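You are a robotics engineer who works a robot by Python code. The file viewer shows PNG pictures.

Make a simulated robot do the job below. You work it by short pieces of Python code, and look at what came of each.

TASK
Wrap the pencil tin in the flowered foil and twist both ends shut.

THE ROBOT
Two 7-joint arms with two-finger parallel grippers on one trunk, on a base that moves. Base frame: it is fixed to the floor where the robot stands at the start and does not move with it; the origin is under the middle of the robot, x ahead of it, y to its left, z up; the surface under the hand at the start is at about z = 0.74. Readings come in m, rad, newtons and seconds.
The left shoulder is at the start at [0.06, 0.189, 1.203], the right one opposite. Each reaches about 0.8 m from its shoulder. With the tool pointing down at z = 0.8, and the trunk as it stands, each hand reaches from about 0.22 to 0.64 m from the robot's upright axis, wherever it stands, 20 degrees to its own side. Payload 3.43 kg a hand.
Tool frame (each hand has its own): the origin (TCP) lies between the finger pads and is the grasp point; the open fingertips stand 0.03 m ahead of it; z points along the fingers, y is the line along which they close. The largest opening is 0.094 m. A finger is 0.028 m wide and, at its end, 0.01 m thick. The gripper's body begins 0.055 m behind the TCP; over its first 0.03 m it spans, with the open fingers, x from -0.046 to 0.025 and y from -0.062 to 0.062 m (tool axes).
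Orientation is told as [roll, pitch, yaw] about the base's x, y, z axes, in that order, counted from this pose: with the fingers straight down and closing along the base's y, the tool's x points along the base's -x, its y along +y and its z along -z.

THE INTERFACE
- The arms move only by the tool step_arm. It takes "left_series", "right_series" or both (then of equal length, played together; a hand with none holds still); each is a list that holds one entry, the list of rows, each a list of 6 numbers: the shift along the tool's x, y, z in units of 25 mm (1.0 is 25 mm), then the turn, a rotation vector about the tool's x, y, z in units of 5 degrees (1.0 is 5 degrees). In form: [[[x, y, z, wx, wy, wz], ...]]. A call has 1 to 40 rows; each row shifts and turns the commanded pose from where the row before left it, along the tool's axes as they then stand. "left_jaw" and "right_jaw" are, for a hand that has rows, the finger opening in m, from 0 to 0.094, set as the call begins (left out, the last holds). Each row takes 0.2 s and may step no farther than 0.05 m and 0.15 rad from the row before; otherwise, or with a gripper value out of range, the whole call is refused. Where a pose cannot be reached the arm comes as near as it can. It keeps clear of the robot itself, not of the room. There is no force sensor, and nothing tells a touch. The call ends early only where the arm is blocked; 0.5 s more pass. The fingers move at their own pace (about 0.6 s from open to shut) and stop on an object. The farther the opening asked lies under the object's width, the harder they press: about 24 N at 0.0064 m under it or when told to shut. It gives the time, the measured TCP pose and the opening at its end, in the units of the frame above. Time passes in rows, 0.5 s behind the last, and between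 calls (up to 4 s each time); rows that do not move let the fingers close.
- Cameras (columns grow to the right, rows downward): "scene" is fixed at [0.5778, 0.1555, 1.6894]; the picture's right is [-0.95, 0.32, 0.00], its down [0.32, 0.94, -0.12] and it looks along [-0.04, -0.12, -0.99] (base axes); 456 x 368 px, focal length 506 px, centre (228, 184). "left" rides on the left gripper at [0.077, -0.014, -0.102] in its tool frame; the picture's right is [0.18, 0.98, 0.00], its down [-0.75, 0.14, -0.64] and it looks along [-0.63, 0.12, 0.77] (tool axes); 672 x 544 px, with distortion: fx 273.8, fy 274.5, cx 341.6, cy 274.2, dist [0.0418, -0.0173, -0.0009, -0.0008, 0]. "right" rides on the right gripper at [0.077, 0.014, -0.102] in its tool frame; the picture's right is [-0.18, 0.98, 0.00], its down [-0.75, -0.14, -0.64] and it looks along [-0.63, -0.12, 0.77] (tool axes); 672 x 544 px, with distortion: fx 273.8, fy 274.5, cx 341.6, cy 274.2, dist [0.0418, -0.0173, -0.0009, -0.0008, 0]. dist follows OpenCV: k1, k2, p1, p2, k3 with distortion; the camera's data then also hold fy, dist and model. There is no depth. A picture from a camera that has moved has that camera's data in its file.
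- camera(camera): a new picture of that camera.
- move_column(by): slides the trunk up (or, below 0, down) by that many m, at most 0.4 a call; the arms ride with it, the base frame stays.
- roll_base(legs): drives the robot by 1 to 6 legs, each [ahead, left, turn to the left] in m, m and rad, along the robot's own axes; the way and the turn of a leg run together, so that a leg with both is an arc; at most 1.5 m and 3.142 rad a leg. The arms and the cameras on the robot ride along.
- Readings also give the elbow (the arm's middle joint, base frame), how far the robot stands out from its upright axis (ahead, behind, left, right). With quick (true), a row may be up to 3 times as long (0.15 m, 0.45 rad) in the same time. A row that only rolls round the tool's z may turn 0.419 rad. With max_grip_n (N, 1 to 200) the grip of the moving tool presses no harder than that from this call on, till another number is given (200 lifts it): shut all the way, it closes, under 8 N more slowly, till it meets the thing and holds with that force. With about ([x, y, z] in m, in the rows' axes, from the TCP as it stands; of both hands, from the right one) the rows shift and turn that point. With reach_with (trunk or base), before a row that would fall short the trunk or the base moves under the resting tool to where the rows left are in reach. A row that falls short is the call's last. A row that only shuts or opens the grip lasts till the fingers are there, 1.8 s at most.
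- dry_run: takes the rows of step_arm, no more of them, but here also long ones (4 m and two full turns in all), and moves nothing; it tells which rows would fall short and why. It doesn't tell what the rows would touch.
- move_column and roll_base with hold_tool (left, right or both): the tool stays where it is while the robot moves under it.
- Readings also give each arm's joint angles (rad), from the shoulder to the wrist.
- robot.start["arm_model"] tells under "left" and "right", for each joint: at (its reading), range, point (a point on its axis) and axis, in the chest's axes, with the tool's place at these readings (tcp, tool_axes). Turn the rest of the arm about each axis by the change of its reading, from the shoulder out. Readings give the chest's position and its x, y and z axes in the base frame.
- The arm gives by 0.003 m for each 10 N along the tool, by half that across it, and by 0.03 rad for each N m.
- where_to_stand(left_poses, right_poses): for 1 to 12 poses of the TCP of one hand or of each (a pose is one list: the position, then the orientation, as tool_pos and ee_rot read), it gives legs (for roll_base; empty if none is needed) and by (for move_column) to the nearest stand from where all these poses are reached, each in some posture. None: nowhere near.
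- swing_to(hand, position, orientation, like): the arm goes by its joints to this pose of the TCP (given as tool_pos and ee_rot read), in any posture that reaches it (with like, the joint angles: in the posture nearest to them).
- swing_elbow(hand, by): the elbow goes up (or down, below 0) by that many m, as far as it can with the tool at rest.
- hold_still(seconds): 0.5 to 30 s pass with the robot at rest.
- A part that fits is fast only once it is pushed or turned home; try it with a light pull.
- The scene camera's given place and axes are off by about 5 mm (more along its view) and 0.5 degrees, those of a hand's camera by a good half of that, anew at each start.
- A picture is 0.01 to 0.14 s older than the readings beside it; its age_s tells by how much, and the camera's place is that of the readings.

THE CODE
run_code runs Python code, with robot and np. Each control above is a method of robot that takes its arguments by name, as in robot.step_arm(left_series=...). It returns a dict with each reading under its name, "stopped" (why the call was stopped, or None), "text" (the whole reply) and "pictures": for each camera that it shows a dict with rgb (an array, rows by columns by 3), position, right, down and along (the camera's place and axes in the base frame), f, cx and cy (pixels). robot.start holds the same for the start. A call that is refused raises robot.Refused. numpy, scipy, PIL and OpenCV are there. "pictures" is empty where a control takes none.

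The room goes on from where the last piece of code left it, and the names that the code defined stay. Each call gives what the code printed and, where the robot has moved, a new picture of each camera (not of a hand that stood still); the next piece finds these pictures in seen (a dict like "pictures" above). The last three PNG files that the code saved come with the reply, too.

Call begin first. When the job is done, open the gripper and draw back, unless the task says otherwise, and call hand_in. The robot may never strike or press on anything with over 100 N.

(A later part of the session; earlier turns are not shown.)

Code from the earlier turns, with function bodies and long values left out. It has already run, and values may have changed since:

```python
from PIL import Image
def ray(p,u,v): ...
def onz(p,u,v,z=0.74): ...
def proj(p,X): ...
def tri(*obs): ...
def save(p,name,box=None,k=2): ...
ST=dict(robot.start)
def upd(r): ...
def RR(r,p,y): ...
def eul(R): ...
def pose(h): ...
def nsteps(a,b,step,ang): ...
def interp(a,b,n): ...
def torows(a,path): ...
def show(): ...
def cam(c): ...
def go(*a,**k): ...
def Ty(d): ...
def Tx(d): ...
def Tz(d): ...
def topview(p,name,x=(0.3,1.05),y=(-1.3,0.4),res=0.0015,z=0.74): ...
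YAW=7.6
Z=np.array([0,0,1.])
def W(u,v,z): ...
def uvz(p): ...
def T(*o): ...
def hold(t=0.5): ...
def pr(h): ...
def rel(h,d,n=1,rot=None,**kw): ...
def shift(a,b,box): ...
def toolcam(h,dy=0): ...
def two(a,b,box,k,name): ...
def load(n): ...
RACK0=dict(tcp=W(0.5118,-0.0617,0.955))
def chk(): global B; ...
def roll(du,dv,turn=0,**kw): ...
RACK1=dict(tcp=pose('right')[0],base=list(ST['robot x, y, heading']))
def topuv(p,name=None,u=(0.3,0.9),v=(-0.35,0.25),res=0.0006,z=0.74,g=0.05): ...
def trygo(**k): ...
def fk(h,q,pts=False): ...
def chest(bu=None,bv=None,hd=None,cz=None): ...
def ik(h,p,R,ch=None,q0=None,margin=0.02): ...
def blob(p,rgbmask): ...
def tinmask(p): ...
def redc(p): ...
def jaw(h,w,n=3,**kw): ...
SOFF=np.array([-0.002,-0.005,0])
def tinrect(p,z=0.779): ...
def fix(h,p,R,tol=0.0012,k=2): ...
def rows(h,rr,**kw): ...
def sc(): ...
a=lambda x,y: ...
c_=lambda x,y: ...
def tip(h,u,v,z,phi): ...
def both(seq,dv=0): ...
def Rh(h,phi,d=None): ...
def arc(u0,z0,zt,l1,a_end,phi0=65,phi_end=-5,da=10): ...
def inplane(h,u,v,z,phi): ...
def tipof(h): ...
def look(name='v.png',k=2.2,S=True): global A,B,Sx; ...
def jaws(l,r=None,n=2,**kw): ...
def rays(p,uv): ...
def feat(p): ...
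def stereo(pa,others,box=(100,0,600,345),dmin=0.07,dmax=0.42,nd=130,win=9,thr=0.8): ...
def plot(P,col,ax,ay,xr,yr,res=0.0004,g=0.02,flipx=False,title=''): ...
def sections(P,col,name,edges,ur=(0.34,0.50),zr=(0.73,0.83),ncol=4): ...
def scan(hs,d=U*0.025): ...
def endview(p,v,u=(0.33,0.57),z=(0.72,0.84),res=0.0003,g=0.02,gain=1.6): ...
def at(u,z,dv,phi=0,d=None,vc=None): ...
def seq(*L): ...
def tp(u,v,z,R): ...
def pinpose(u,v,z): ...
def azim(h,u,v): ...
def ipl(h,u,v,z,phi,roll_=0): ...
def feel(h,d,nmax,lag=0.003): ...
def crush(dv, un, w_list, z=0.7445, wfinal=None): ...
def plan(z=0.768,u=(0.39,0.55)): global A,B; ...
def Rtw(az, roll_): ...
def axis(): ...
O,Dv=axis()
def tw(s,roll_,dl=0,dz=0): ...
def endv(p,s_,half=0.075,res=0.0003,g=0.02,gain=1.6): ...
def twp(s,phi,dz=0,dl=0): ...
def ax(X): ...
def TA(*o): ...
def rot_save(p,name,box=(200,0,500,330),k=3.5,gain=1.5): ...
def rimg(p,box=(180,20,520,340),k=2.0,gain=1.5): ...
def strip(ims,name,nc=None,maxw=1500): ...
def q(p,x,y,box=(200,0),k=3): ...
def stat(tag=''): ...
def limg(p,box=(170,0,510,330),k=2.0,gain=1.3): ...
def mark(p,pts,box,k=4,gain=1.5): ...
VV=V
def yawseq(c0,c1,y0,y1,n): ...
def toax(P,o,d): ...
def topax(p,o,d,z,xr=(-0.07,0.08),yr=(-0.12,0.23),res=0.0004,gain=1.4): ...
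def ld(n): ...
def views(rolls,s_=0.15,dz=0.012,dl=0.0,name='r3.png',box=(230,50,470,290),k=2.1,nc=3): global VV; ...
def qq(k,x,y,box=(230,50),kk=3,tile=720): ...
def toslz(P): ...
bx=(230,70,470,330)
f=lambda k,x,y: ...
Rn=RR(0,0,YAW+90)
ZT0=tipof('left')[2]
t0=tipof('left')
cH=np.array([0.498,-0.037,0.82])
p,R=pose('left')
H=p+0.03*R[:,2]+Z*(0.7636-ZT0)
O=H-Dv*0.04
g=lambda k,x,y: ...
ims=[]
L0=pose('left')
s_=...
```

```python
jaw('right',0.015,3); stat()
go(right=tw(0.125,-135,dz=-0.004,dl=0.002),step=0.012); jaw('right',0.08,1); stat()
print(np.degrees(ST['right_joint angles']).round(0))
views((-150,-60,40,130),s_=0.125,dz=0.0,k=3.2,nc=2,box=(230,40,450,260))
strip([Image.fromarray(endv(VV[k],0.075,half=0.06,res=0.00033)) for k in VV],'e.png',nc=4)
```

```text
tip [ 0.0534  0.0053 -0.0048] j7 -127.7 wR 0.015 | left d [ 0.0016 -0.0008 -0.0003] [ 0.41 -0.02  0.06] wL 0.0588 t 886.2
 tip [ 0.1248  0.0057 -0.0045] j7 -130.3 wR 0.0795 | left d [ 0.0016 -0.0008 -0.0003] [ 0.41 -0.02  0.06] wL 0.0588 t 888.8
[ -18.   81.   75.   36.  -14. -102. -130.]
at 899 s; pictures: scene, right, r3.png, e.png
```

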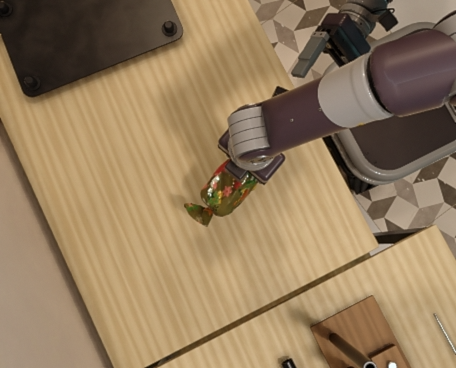

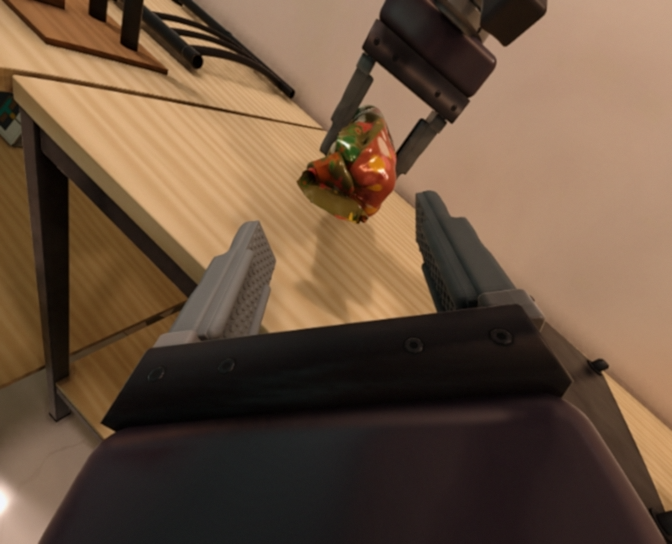

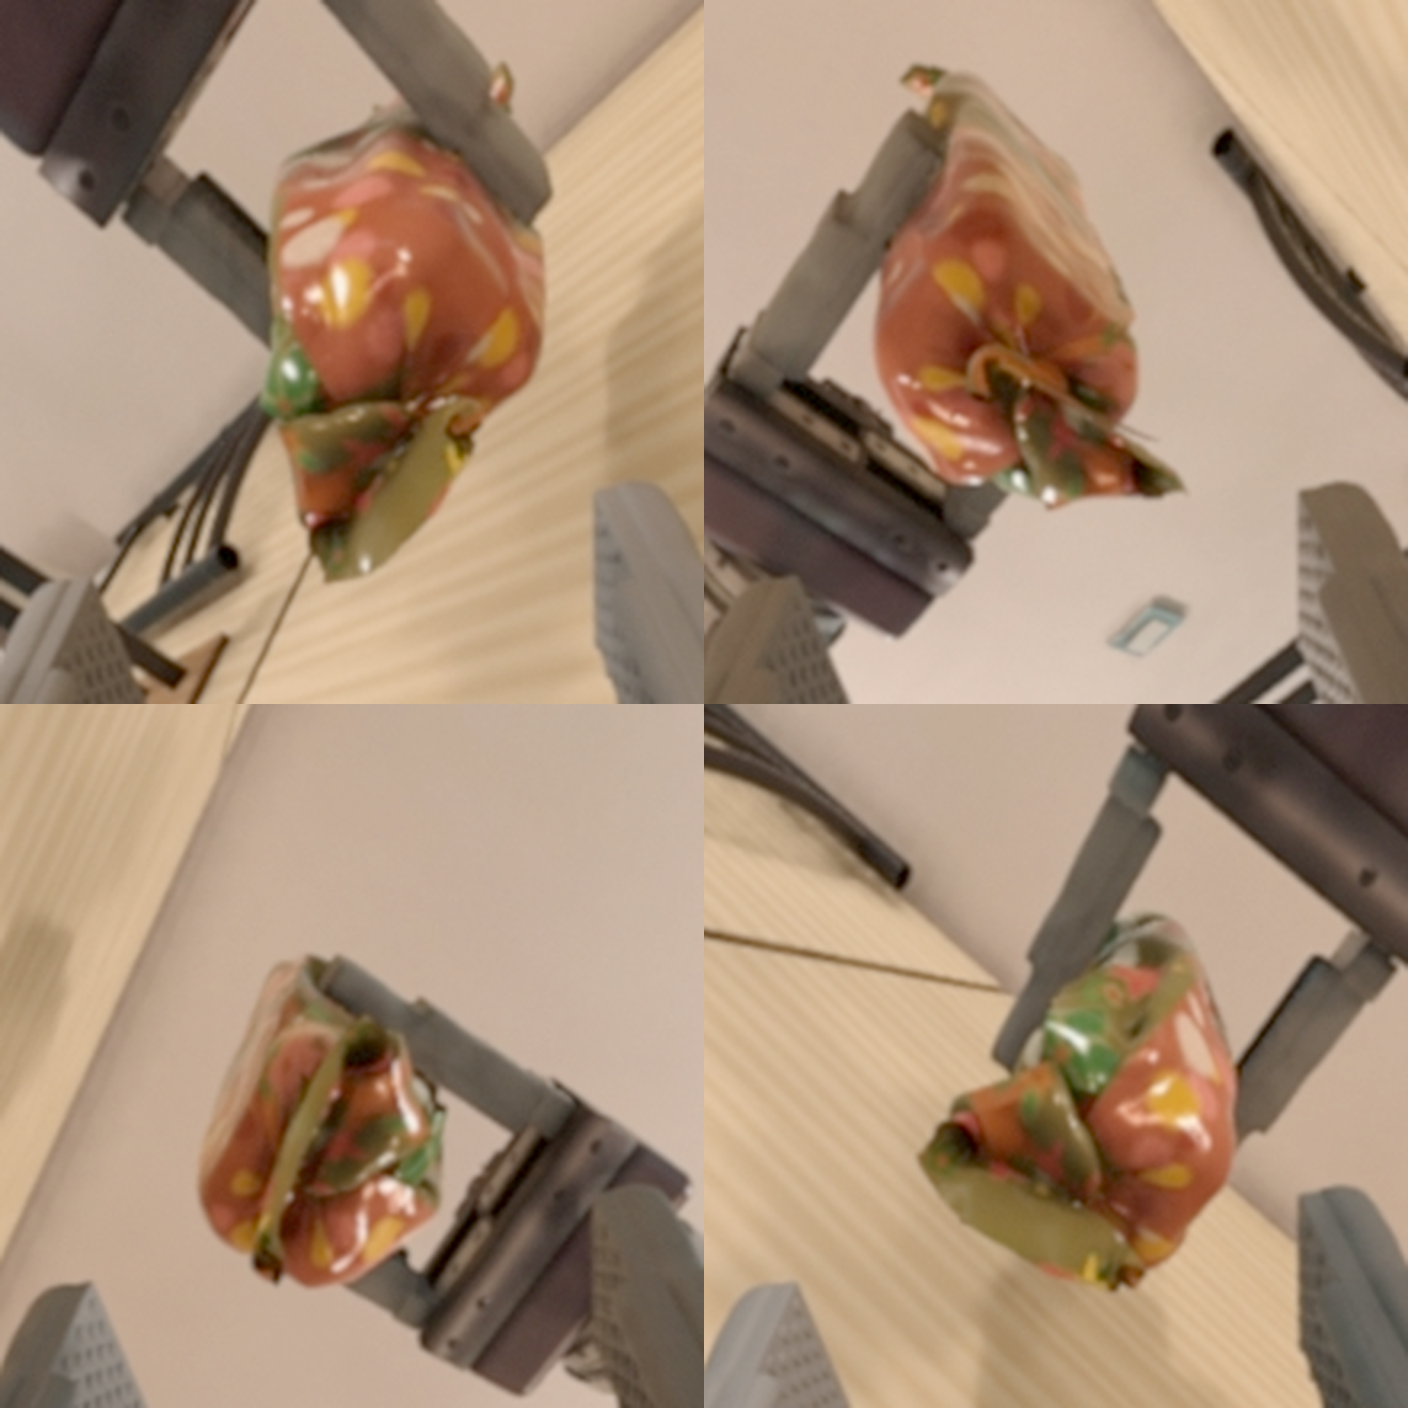

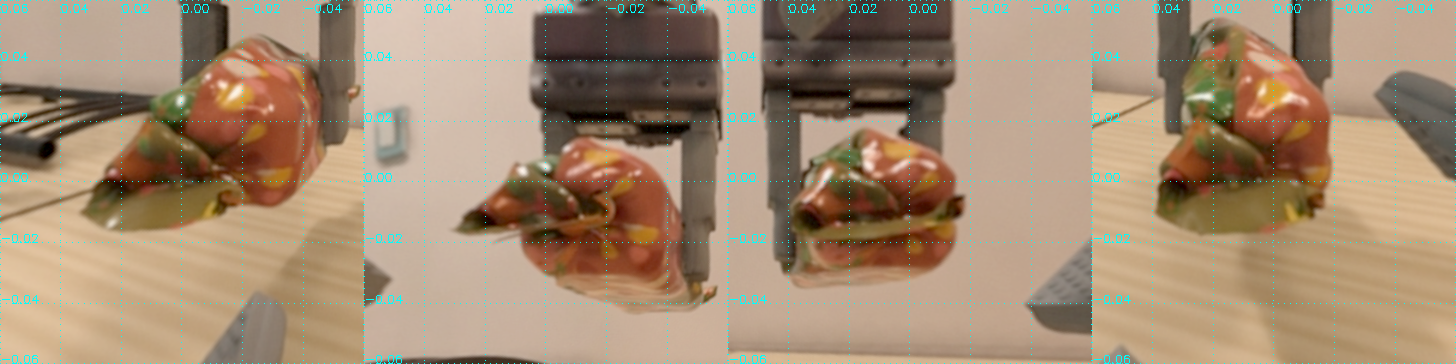

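```python
go(right=tw(0.15,130,dz=0.0,dl=-0.015),step=0.012)
go(right=tw(0.155,0,dz=0.0,dl=-0.02),n=17)
trygo(left=yawseq(tipof('left'),(0.50,0.0,0.825),24,90,3),ang=0.11)
print(np.degrees(ST['right_joint angles']).round(0))
ok=trygo(right=[twp(0.16,72,0.005,-0.025),twp(0.165,55,0.0,-0.03)],ang=0.08)
print(np.degrees(ST['right_joint angles']).round(0)); pr('right'); print(ST['robot x, y, heading'],ST['chest position'],RACK0,RACK1)
```

```text
every row is in reach
  off left [ 0.006   0.0008 -0.0011] 0.4
[  -8.   82.   76.   39.  -24. -105.    1.]
every row is in reach
  off right [ 0.0031 -0.0037 -0.0016] 4.5
[ -2.  44.  80.  72. -30. -69.  -1.]
right uvz [ 0.3042 -0.1648  0.85  ] rpy [ 12.7 -54.7  28.8] w 0.0795
[-0.0629, -0.0941, 0.139] [-0.0607, -0.0935, 1.2399] {'tcp': array([0.5155, 0.0065, 0.955 ])} {'tcp': array([ 0.6049, -0.6672,  0.9584]), 'base': [0.0873, -0.6741, 0.001]}
at 909 s; pictures: scene, right, left
```

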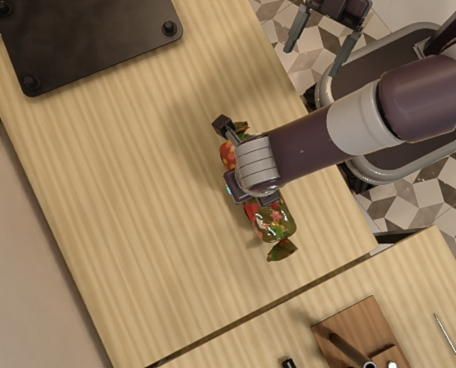

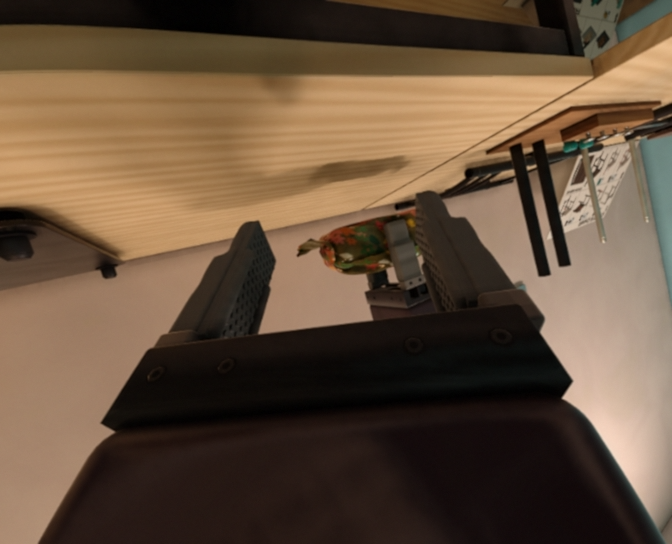

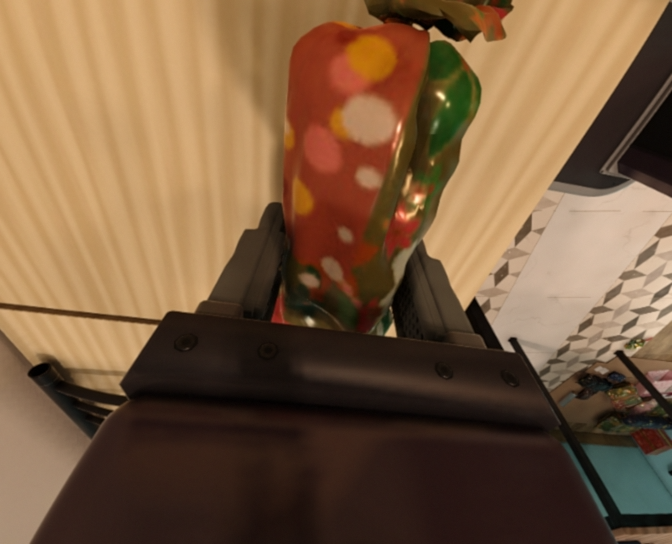

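```python
ok=trygo(right=[ipl('right',0.345,-0.21,0.84,50),ipl('right',0.35,-0.23,0.85,40)],ang=0.07,step=0.012)
print(np.degrees(ST['right_joint angles']).round(0))
ok=ok and trygo(right=[ipl('right',0.35,-0.23,0.855,20),ipl('right',0.35,-0.23,0.86,0)],ang=0.06,step=0.012)
print(np.degrees(ST['right_joint angles']).round(0)); pr('right'); print(ST['chest position'],ST['trunk travel left (down, up)'])
```

```text
every row is in reach
  off right [-0.0054 -0.005  -0.0086] 3.2
[  1.  32.  73.  84. -15. -47.   5.]
every row is in reach
  off right [ 0.0027 -0.0026 -0.0014] 5.2
[  -3.   63.   -7.  117. -136.   -7.  131.]
right uvz [ 0.3523 -0.2329  0.8886] rpy [ 4.5 -2.  16.1] w 0.0795
[-0.0589, -0.093, 1.2295] [-0.813, 0.177]
at 915 s; pictures: scene, right
```

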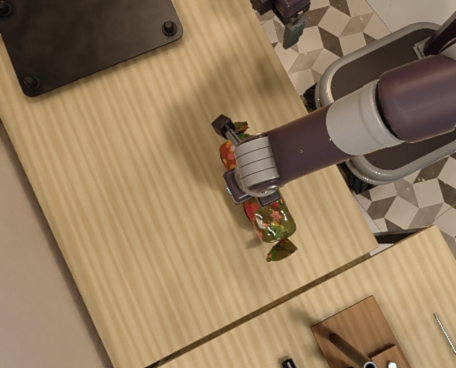

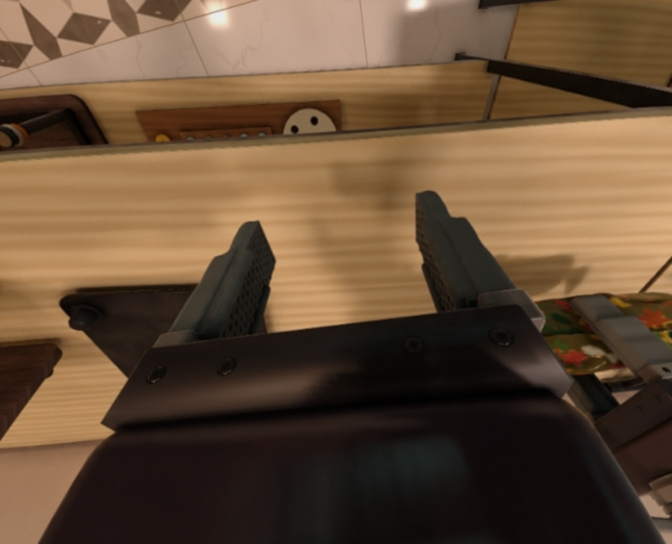

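```python
p,R=pose('right')
ok=trygo(right=(W(0.40,-0.30,0.99),RR(0,0,YAW)),step=0.015,ang=0.05)
print(np.degrees(ST['right_joint angles']).round(0)); pr('right')
```

```text
right hand would fall short: row 4, 5, 6, 7, 8, 9 (row 4: joint 5 at its end (1 is at the shoulder); short by 0.014 m and 0.017 rad; another posture of the arm reaches the last pose; with reach_with the robot looks for a place from which the rows are in reach)
[  -3.   63.   -7.  117. -136.   -7.  131.]
right uvz [ 0.3523 -0.2329  0.8886] rpy [ 4.5 -2.  16.1] w 0.0795
at 915 s; pictures: scene
```

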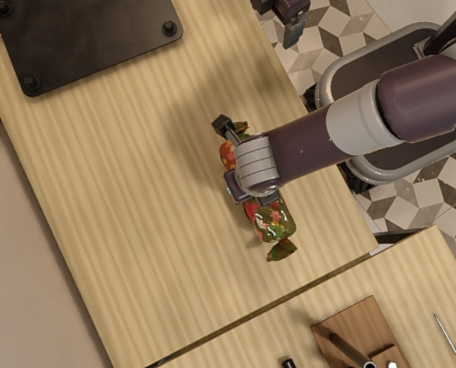

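```python
tgt=W(0.38,-0.27,0.96)
r=upd(robot.swing_to(hand='right',position=[float(x) for x in tgt],orientation=[0.0,0.0,float(np.radians(YAW))],like=[float(x) for x in np.radians([0,65,-8,100,0,15,0])]))
print(r['stopped']); print(np.degrees(ST['right_joint angles']).round(0)); pr('right'); pr('left'); print(ST['chest position'])
```

```text
None
[ -0.  57. -13. 117.   0.  20.   0.]
right uvz [ 0.3804 -0.2705  0.9606] rpy [0.1 0.  7.8] w 0.0795
left uvz [ 0.5061 -0.0001  0.854 ] rpy [ 0.   0.4 97.3] w 0.0588
[-0.0589, -0.0932, 1.2295]
at 918 s; pictures: scene, right
```

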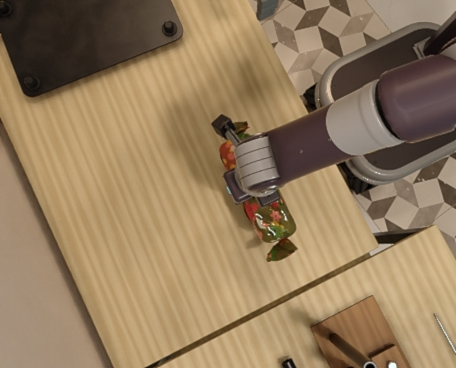

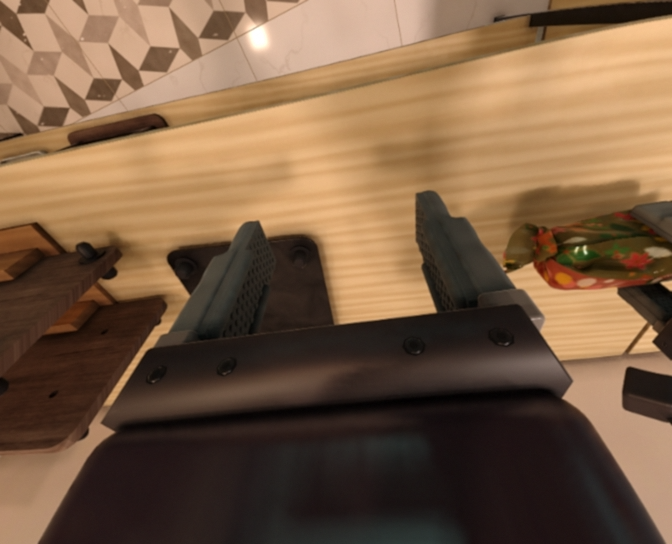

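```python
roll(0.162,0.0)
pr('left'); pr('right'); print(ST['stands out'], uvz(ST['left_elbow']))
Rn=RR(0,0,YAW+90)
ok=trygo(left=tp(0.683,-0.03,0.80,Rn),step=0.012); pr('left')
p0=ld('000_scene'); p0['position']=p0['position']+W(*SOFF)
strip([Image.fromarray(topuv(p0,None,u=(0.33,0.85),v=(-0.3,0.2),res=0.0007,z=0.75)),Image.fromarray(topuv(sc(),None,u=(0.33,0.85),v=(-0.3,0.2),res=0.0007,z=0.75))],'t.png')
```

```text
base uv [ 0.0906 -0.0847] head 8.2 None
left uvz [0.6692 0.0005 0.8543] rpy [-0.1  0.5 97.5] w 0.0588
right uvz [ 0.5438 -0.2692  0.9608] rpy [0.1 0.1 8. ] w 0.0795
[0.63, 0.244, 0.266, 0.267] [0.4553 0.044  1.2285]
every row is in reach
left uvz [ 0.6808 -0.0309  0.8295] rpy [ 0.1 -0.2 97.5] w 0.0588
at 925 s; pictures: scene, right, left, t.png
```

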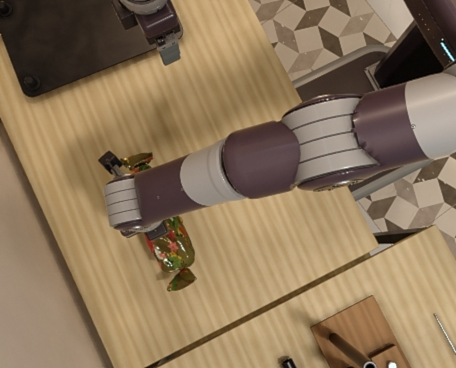

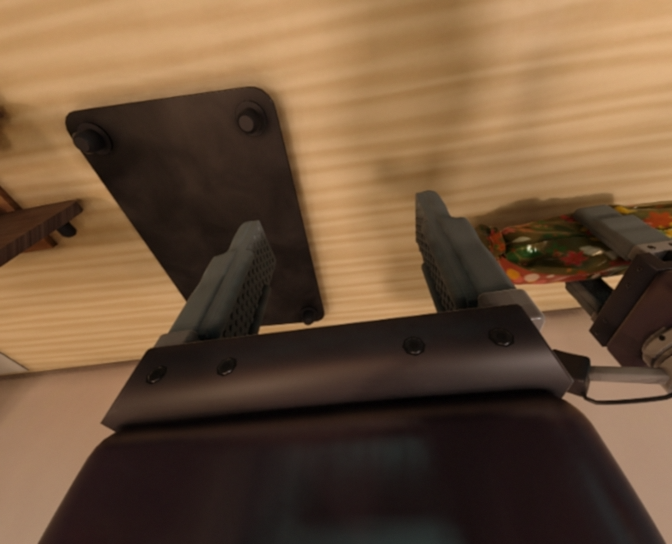

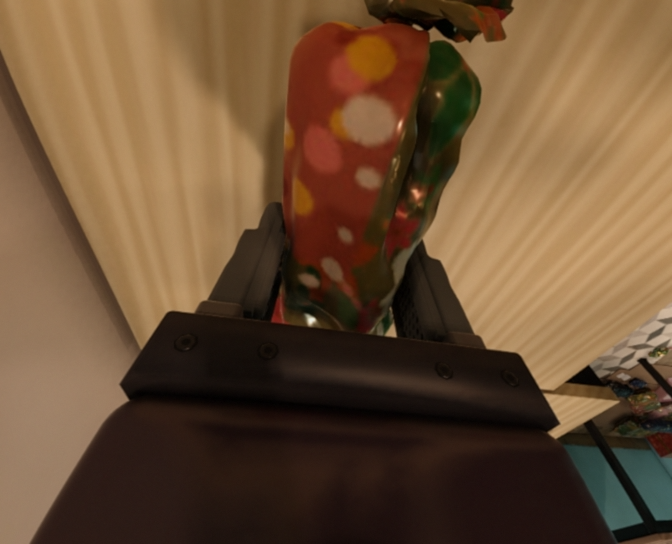

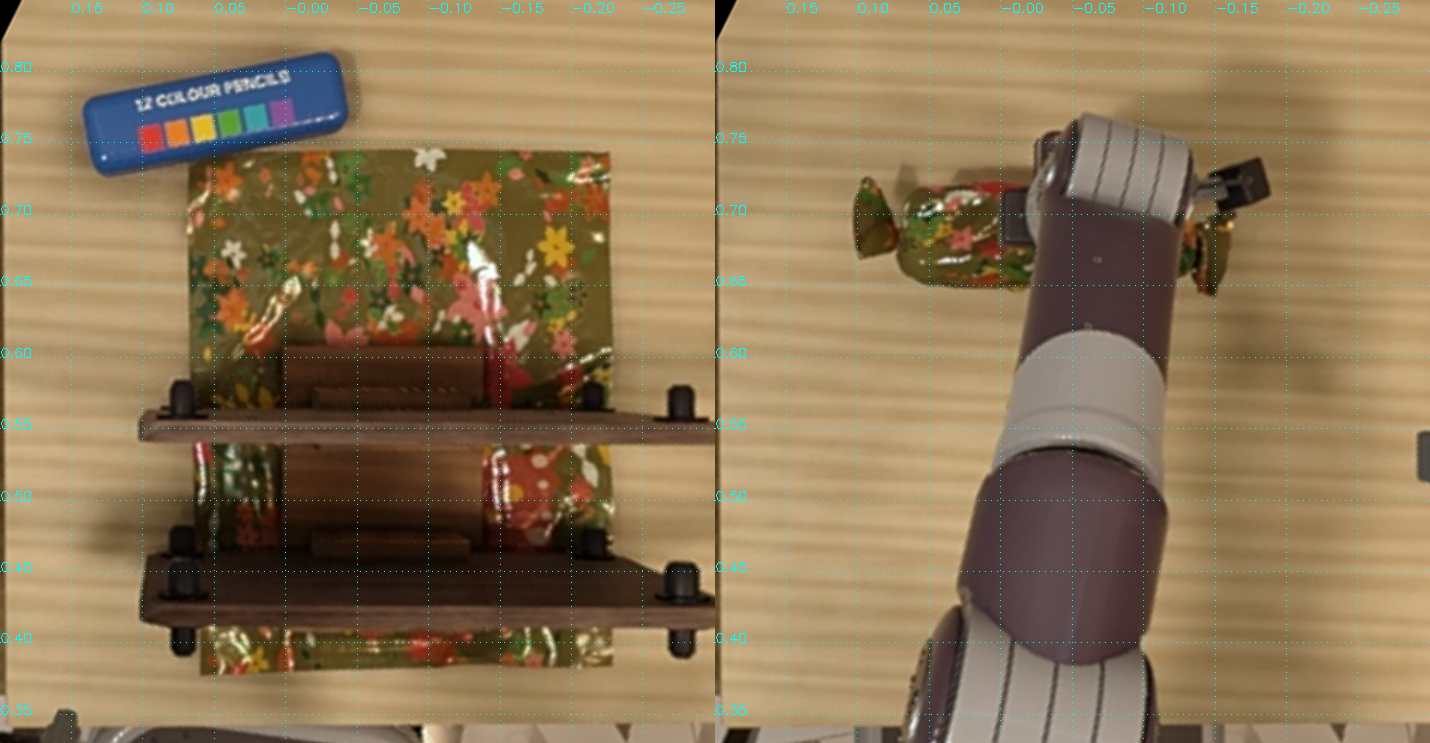

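```python
for z_ in (0.77,0.757,0.7505):
    ok=trygo(left=tp(0.682,-0.03,z_,Rn),step=0.008); print(tipof('left'))
    if not ok: break
A=cam('left'); rot_save(A,'l.png',box=(200,0,540,330),k=2.5,gain=1.4)
B=cam('right'); rot_save(B,'r2.png',box=(450,150,672,330),k=4.5,gain=1.4)
```

```text
every row is in reach
[ 0.6802 -0.0282  0.7706]
left hand would fall short: row 2 (row 2: joint 6 at its end (1 is at the shoulder); short by 0.008 m and 0.0 rad; the last pose is in reach with the trunk moved by -0.05 m; with reach_with the robot looks for a place from which the rows are in reach)
[ 0.6802 -0.0282  0.7706]
at 927 s; pictures: scene, left, l.png, r2.png
```

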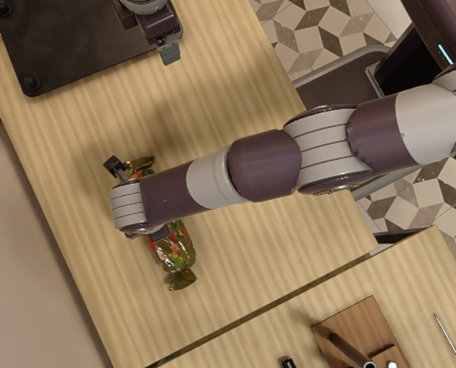

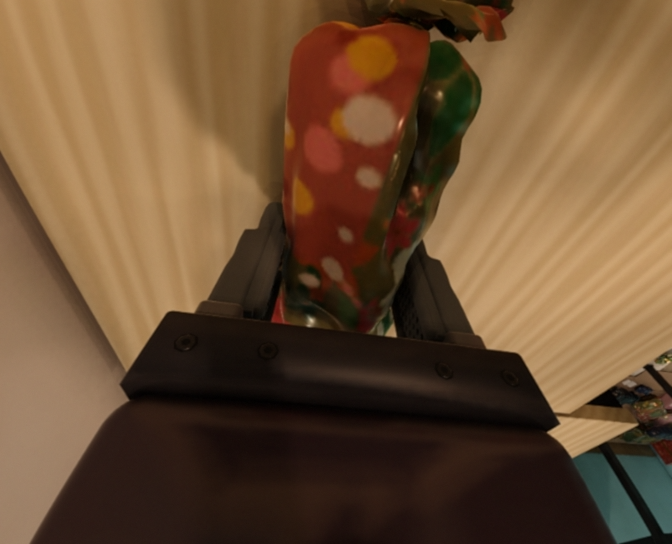

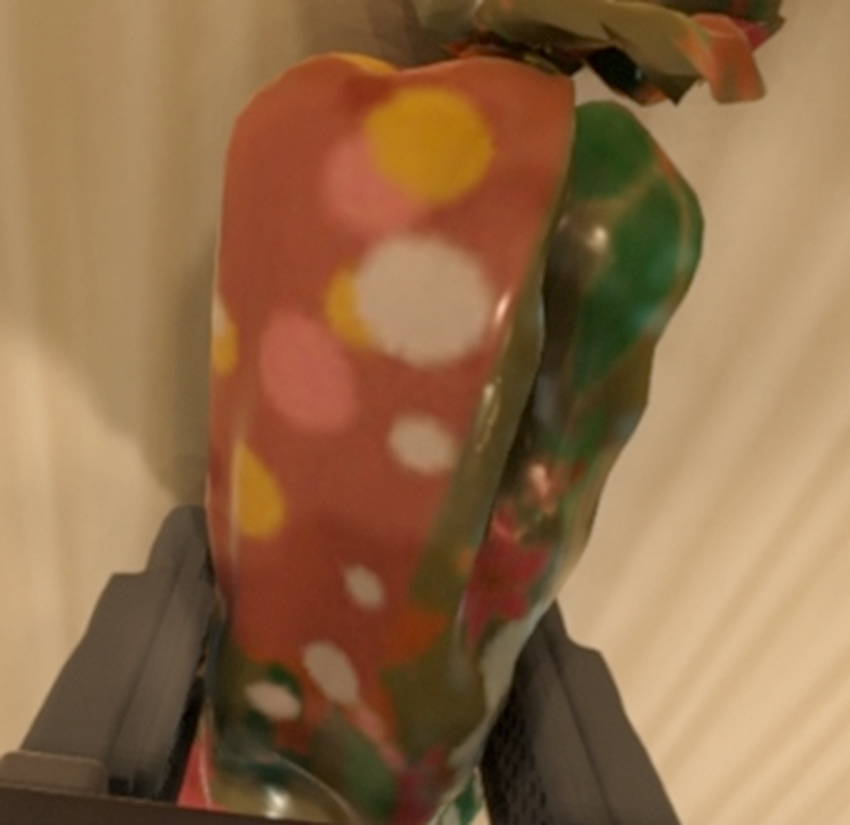

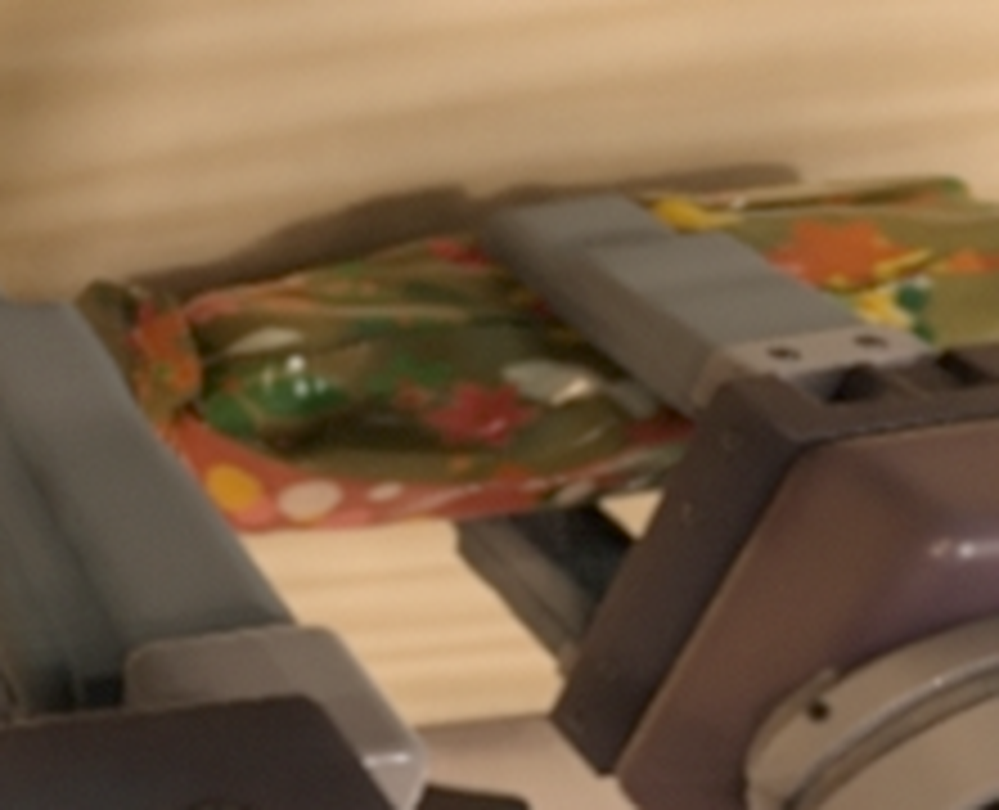

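```python
r=upd(robot.move_column(by=-0.05,hold_tool='left')); print(r['stopped'],tipof('left'),ST['chest position'])
for z_ in (0.759,0.751):
    ok=trygo(left=tp(0.681,-0.03,z_,Rn),step=0.006); print(tipof('left'))
    if not ok: break
if ok and tipof('left')[2]<0.7535:
    jaw('left',0.085,3)
    trygo(left=tp(0.68,-0.03,0.83,Rn),step=0.015)
    trygo(left=yawseq(tipof('left'),(0.66,-0.02,0.86),90,0,3),ang=0.12)
A=cam('left'); rot_save(A,'l.png',box=(120,40,560,300),k=3.2,gain=1.3)
```

```text
None [ 0.6799 -0.0286  0.7711] [0.1021, -0.0728, 1.1742]
every row is in reach
[ 0.6806 -0.0306  0.7581]
every row is in reach
[ 0.68   -0.03    0.7504]
every row is in reach
every row is in reach
at 936 s; pictures: scene, right, left, l.png
```

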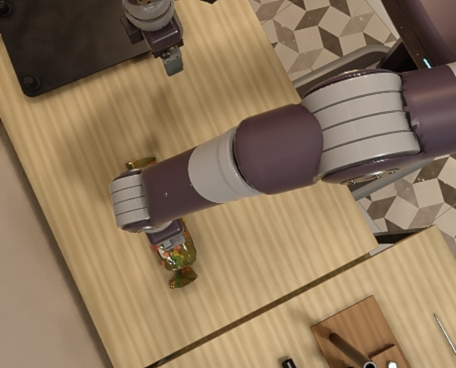

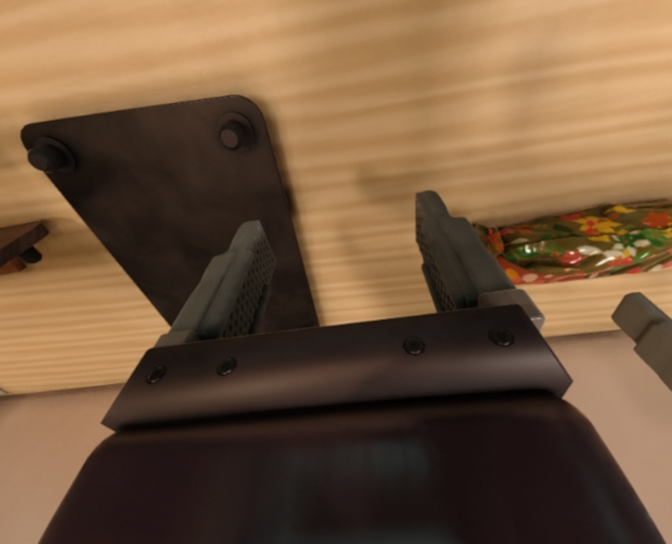

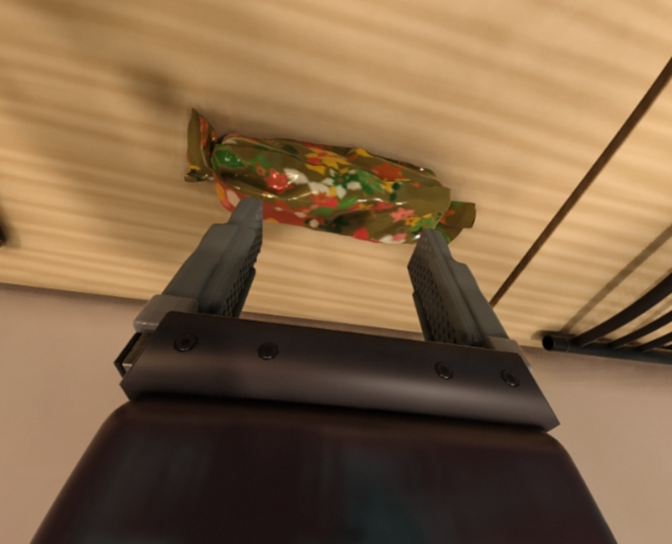

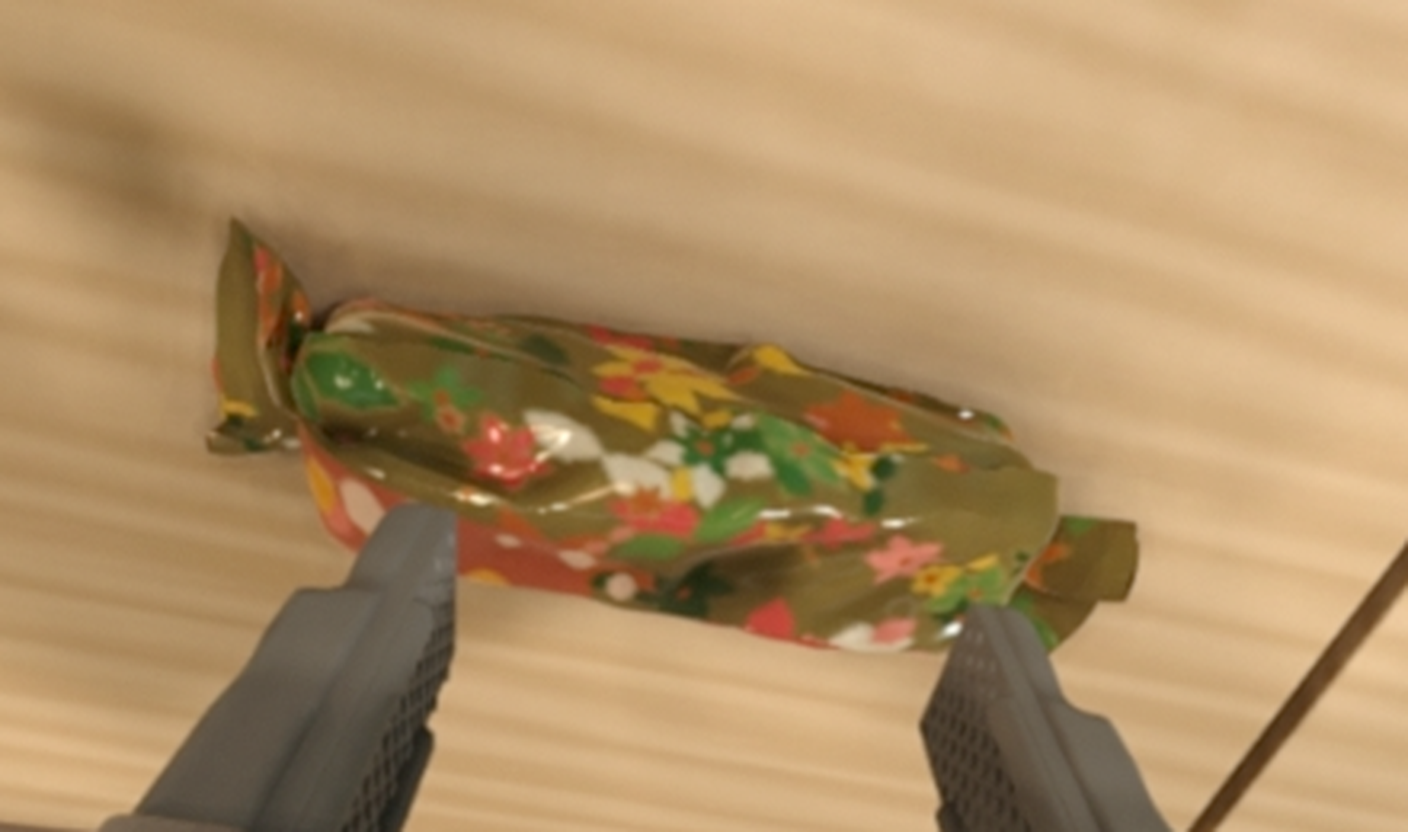

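```python
ims=[]; b_=(190,0,490,300)
trygo(left=yawseq(tipof('left'),(0.68,-0.085,0.835),0,80,3),ang=0.12); ims.append(rimg(cam('left'),b_,k=2.4,gain=1.4))
trygo(left=yawseq(tipof('left'),(0.68,0.05,0.835),80,-90,5),ang=0.12); ims.append(rimg(cam('left'),b_,k=2.4,gain=1.4))
strip(ims,'l3.png')
trygo(left=yawseq(tipof('left'),(0.68,-0.02,0.835),-90,-165,3),ang=0.12)
trygo(left=tp(0.72,-0.02,0.835,RR(0,0,YAW-165)@Ty(15)),ang=0.1)
A=cam('left'); rot_save(A,'l.png',box=(100,60,600,340),k=2.8,gain=1.4); print(np.degrees(ST['left_joint angles']).round(0))
```

```text
every row is in reach
  off left [-0.0096 -0.0046  0.0034] 0.3
every row is in reach
  off left [0.0194 0.0013 0.0008] 0.7
every row is in reach
  off left [-0.0081  0.0008 -0.0015] 0.4
every row is in reach
  off left [ 0.0008 -0.0042  0.0025] 2.0
[ -16.   68.   14.   51.  -13.   35. -140.]
at 948 s; pictures: scene, left, l3.png, l.png
```

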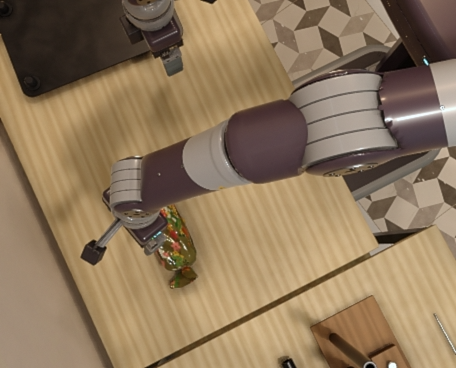

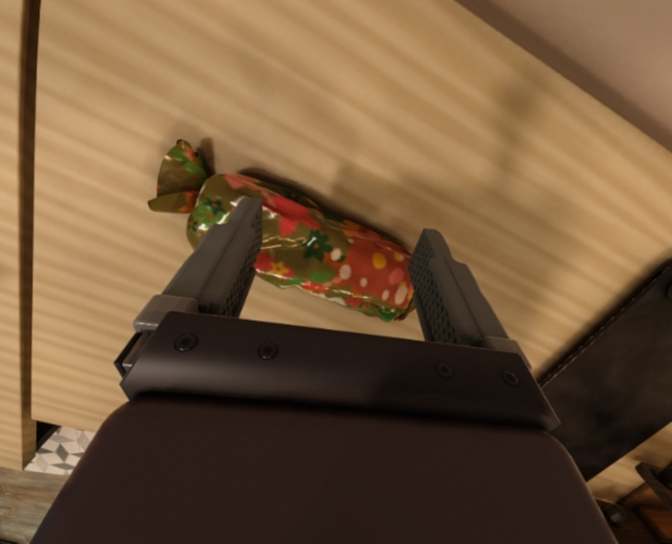

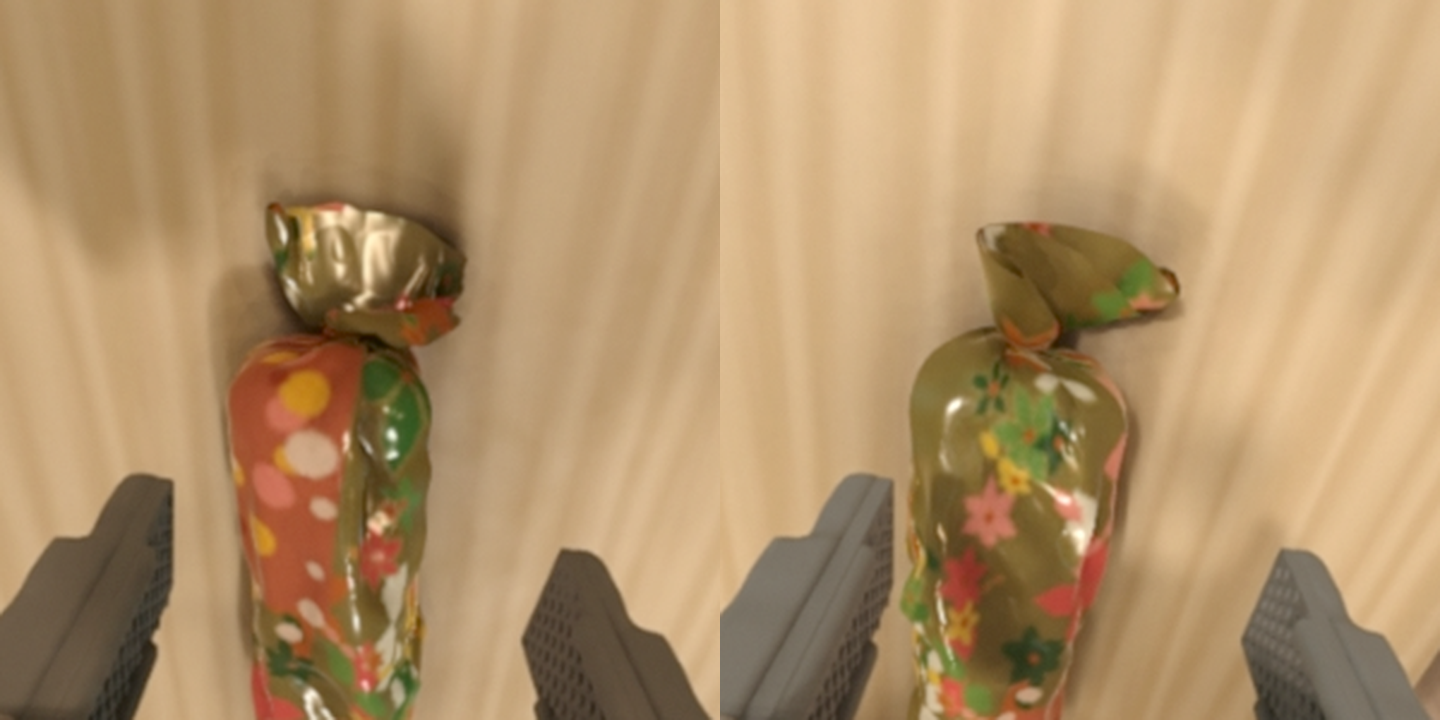

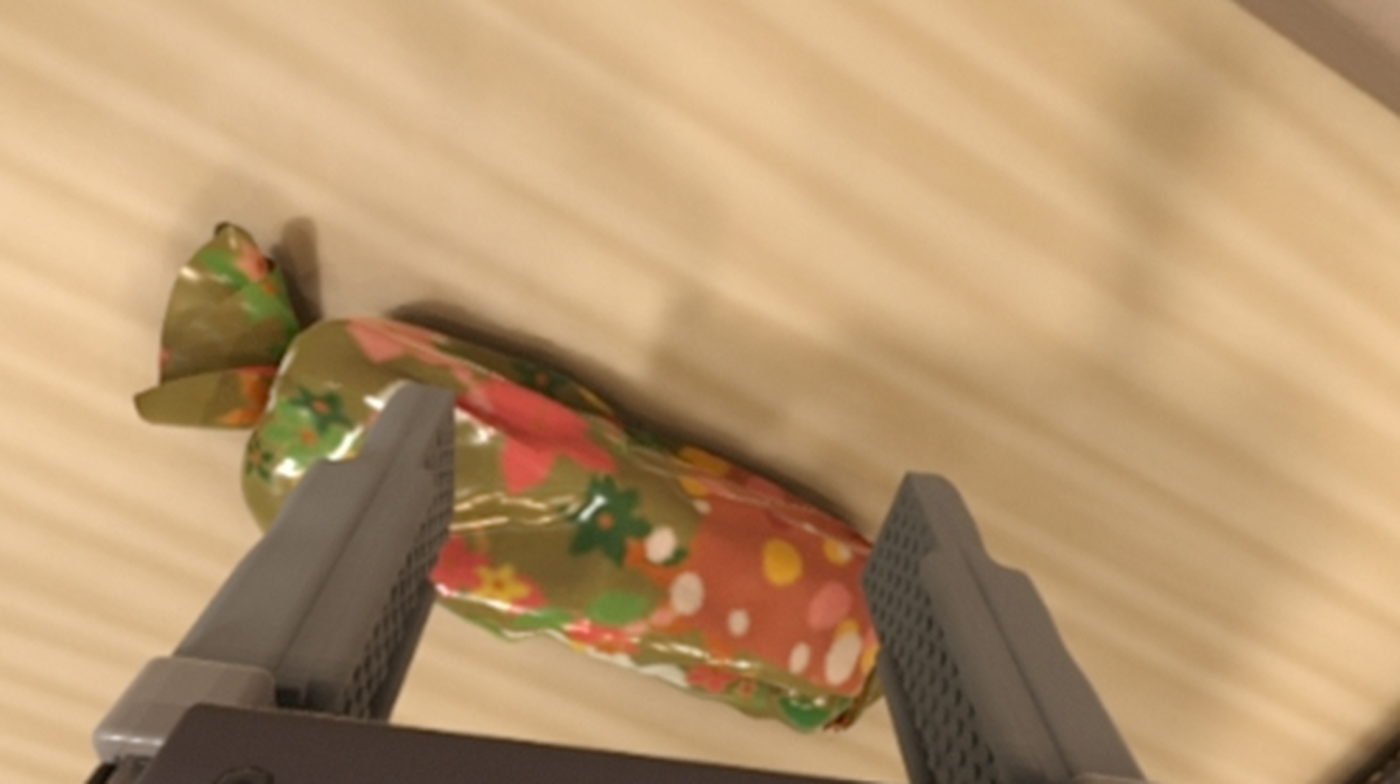

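```python
trygo(left=tp(0.68,-0.01,0.90,RR(0,0,YAW-150)),ang=0.1,step=0.02)
trygo(left=yawseq(tipof('left'),(0.58,0.05,0.95),-150,0,5),ang=0.13)
r=upd(robot.move_column(by=0.075)); print(ST['chest position'])
roll(-0.09,0.0)
b=ST['robot x, y, heading']; bu,bv=uvz([b[0],b[1],0])[:2]
trygo(left=(W(bu+0.36,bv+0.22,1.03),RR(0,0,YAW)),step=0.025)
Rk=RR(0,0,YAW+90)
trygo(right=(W(bu+0.47,bv-0.10,1.05),RR(0,0,YAW+45)),step=0.025,ang=0.12)
trygo(right=(W(bu+0.50,bv-0.05,1.05),Rk),step=0.025,ang=0.12)
pr('left'); pr('right'); print(np.degrees(ST['right_joint angles']).round(0),np.degrees(ST['left_joint angles']).round(0),ST['chest position'],ST['stands out'])
```

```text
every row is in reach
  off left [ 0.001   0.001  -0.0016] 1.8
every row is in reach
  off left [0.0066 0.0135 0.0038] 0.3
[0.1017, -0.0716, 1.2502]
base uv [-0.0052 -0.0838] head 8.2 None
every row is in reach
  off left [ 0.0089  0.0182 -0.0049] 0.3
every row is in reach
  off right [ 0.0102 -0.0033  0.0011] 0.2
every row is in reach
  off right [0.0069 0.0008 0.0003] 0.3
left uvz [0.3672 0.1553 1.0253] rpy [-0.1  0.3  7.5] w 0.0849
right uvz [ 0.5017 -0.1339  1.0503] rpy [-0.1 -0.2 97.8] w 0.0795
[-17.  58. -20. 102.   0.  40. -73.] [  9.  20.  28. 114.   0.  18.  -9.] [0.0106, -0.0835, 1.2503] [0.558, 0.248, 0.293, 0.27]
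at 965 s; pictures: scene, right, left
```

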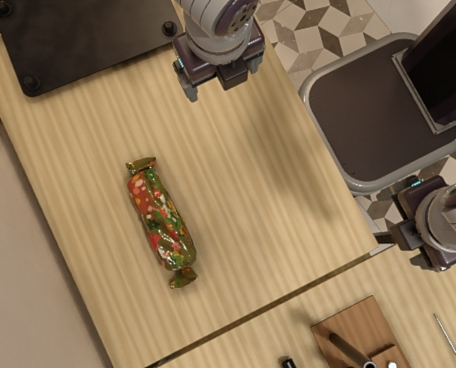

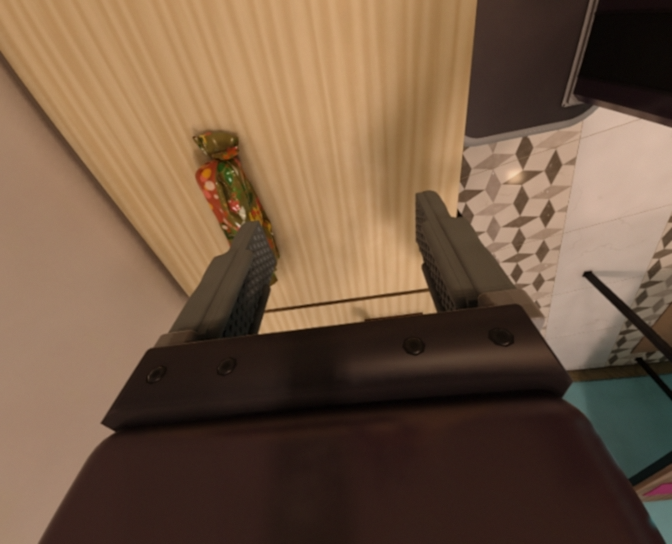

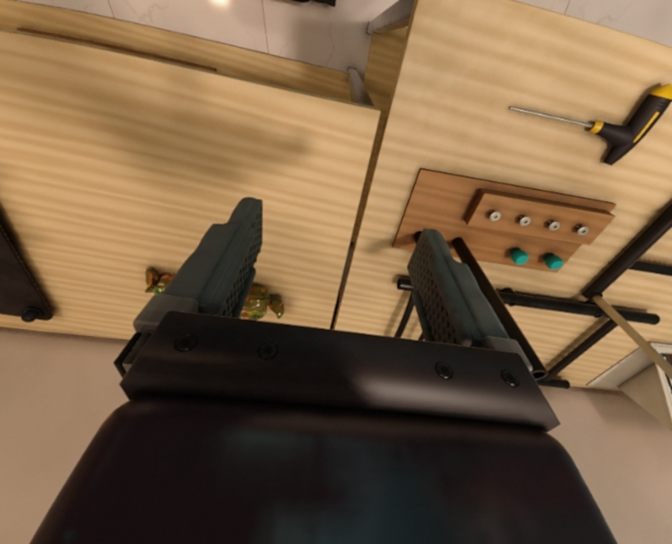

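```python
print(uvz(ST['right_elbow']))
roll(0.0,-0.30); B1=cam('right')
roll(0.0,-0.29); pr('right'); print(uvz(ST['right_elbow']))
save(B1,'r1.png',k=1.3)
```

```text
[ 0.3059 -0.195   1.438 ]
base uv [-0.0053 -0.3854] head 7.8 None
base uv [-0.003  -0.6734] head 8.1 None
right uvz [ 0.5026 -0.7191  1.0483] rpy [ 0.  -0.1 97.9] w 0.0795
[ 0.3073 -0.7852  1.4399]
at 969 s; pictures: scene, right, left, r1.png
```

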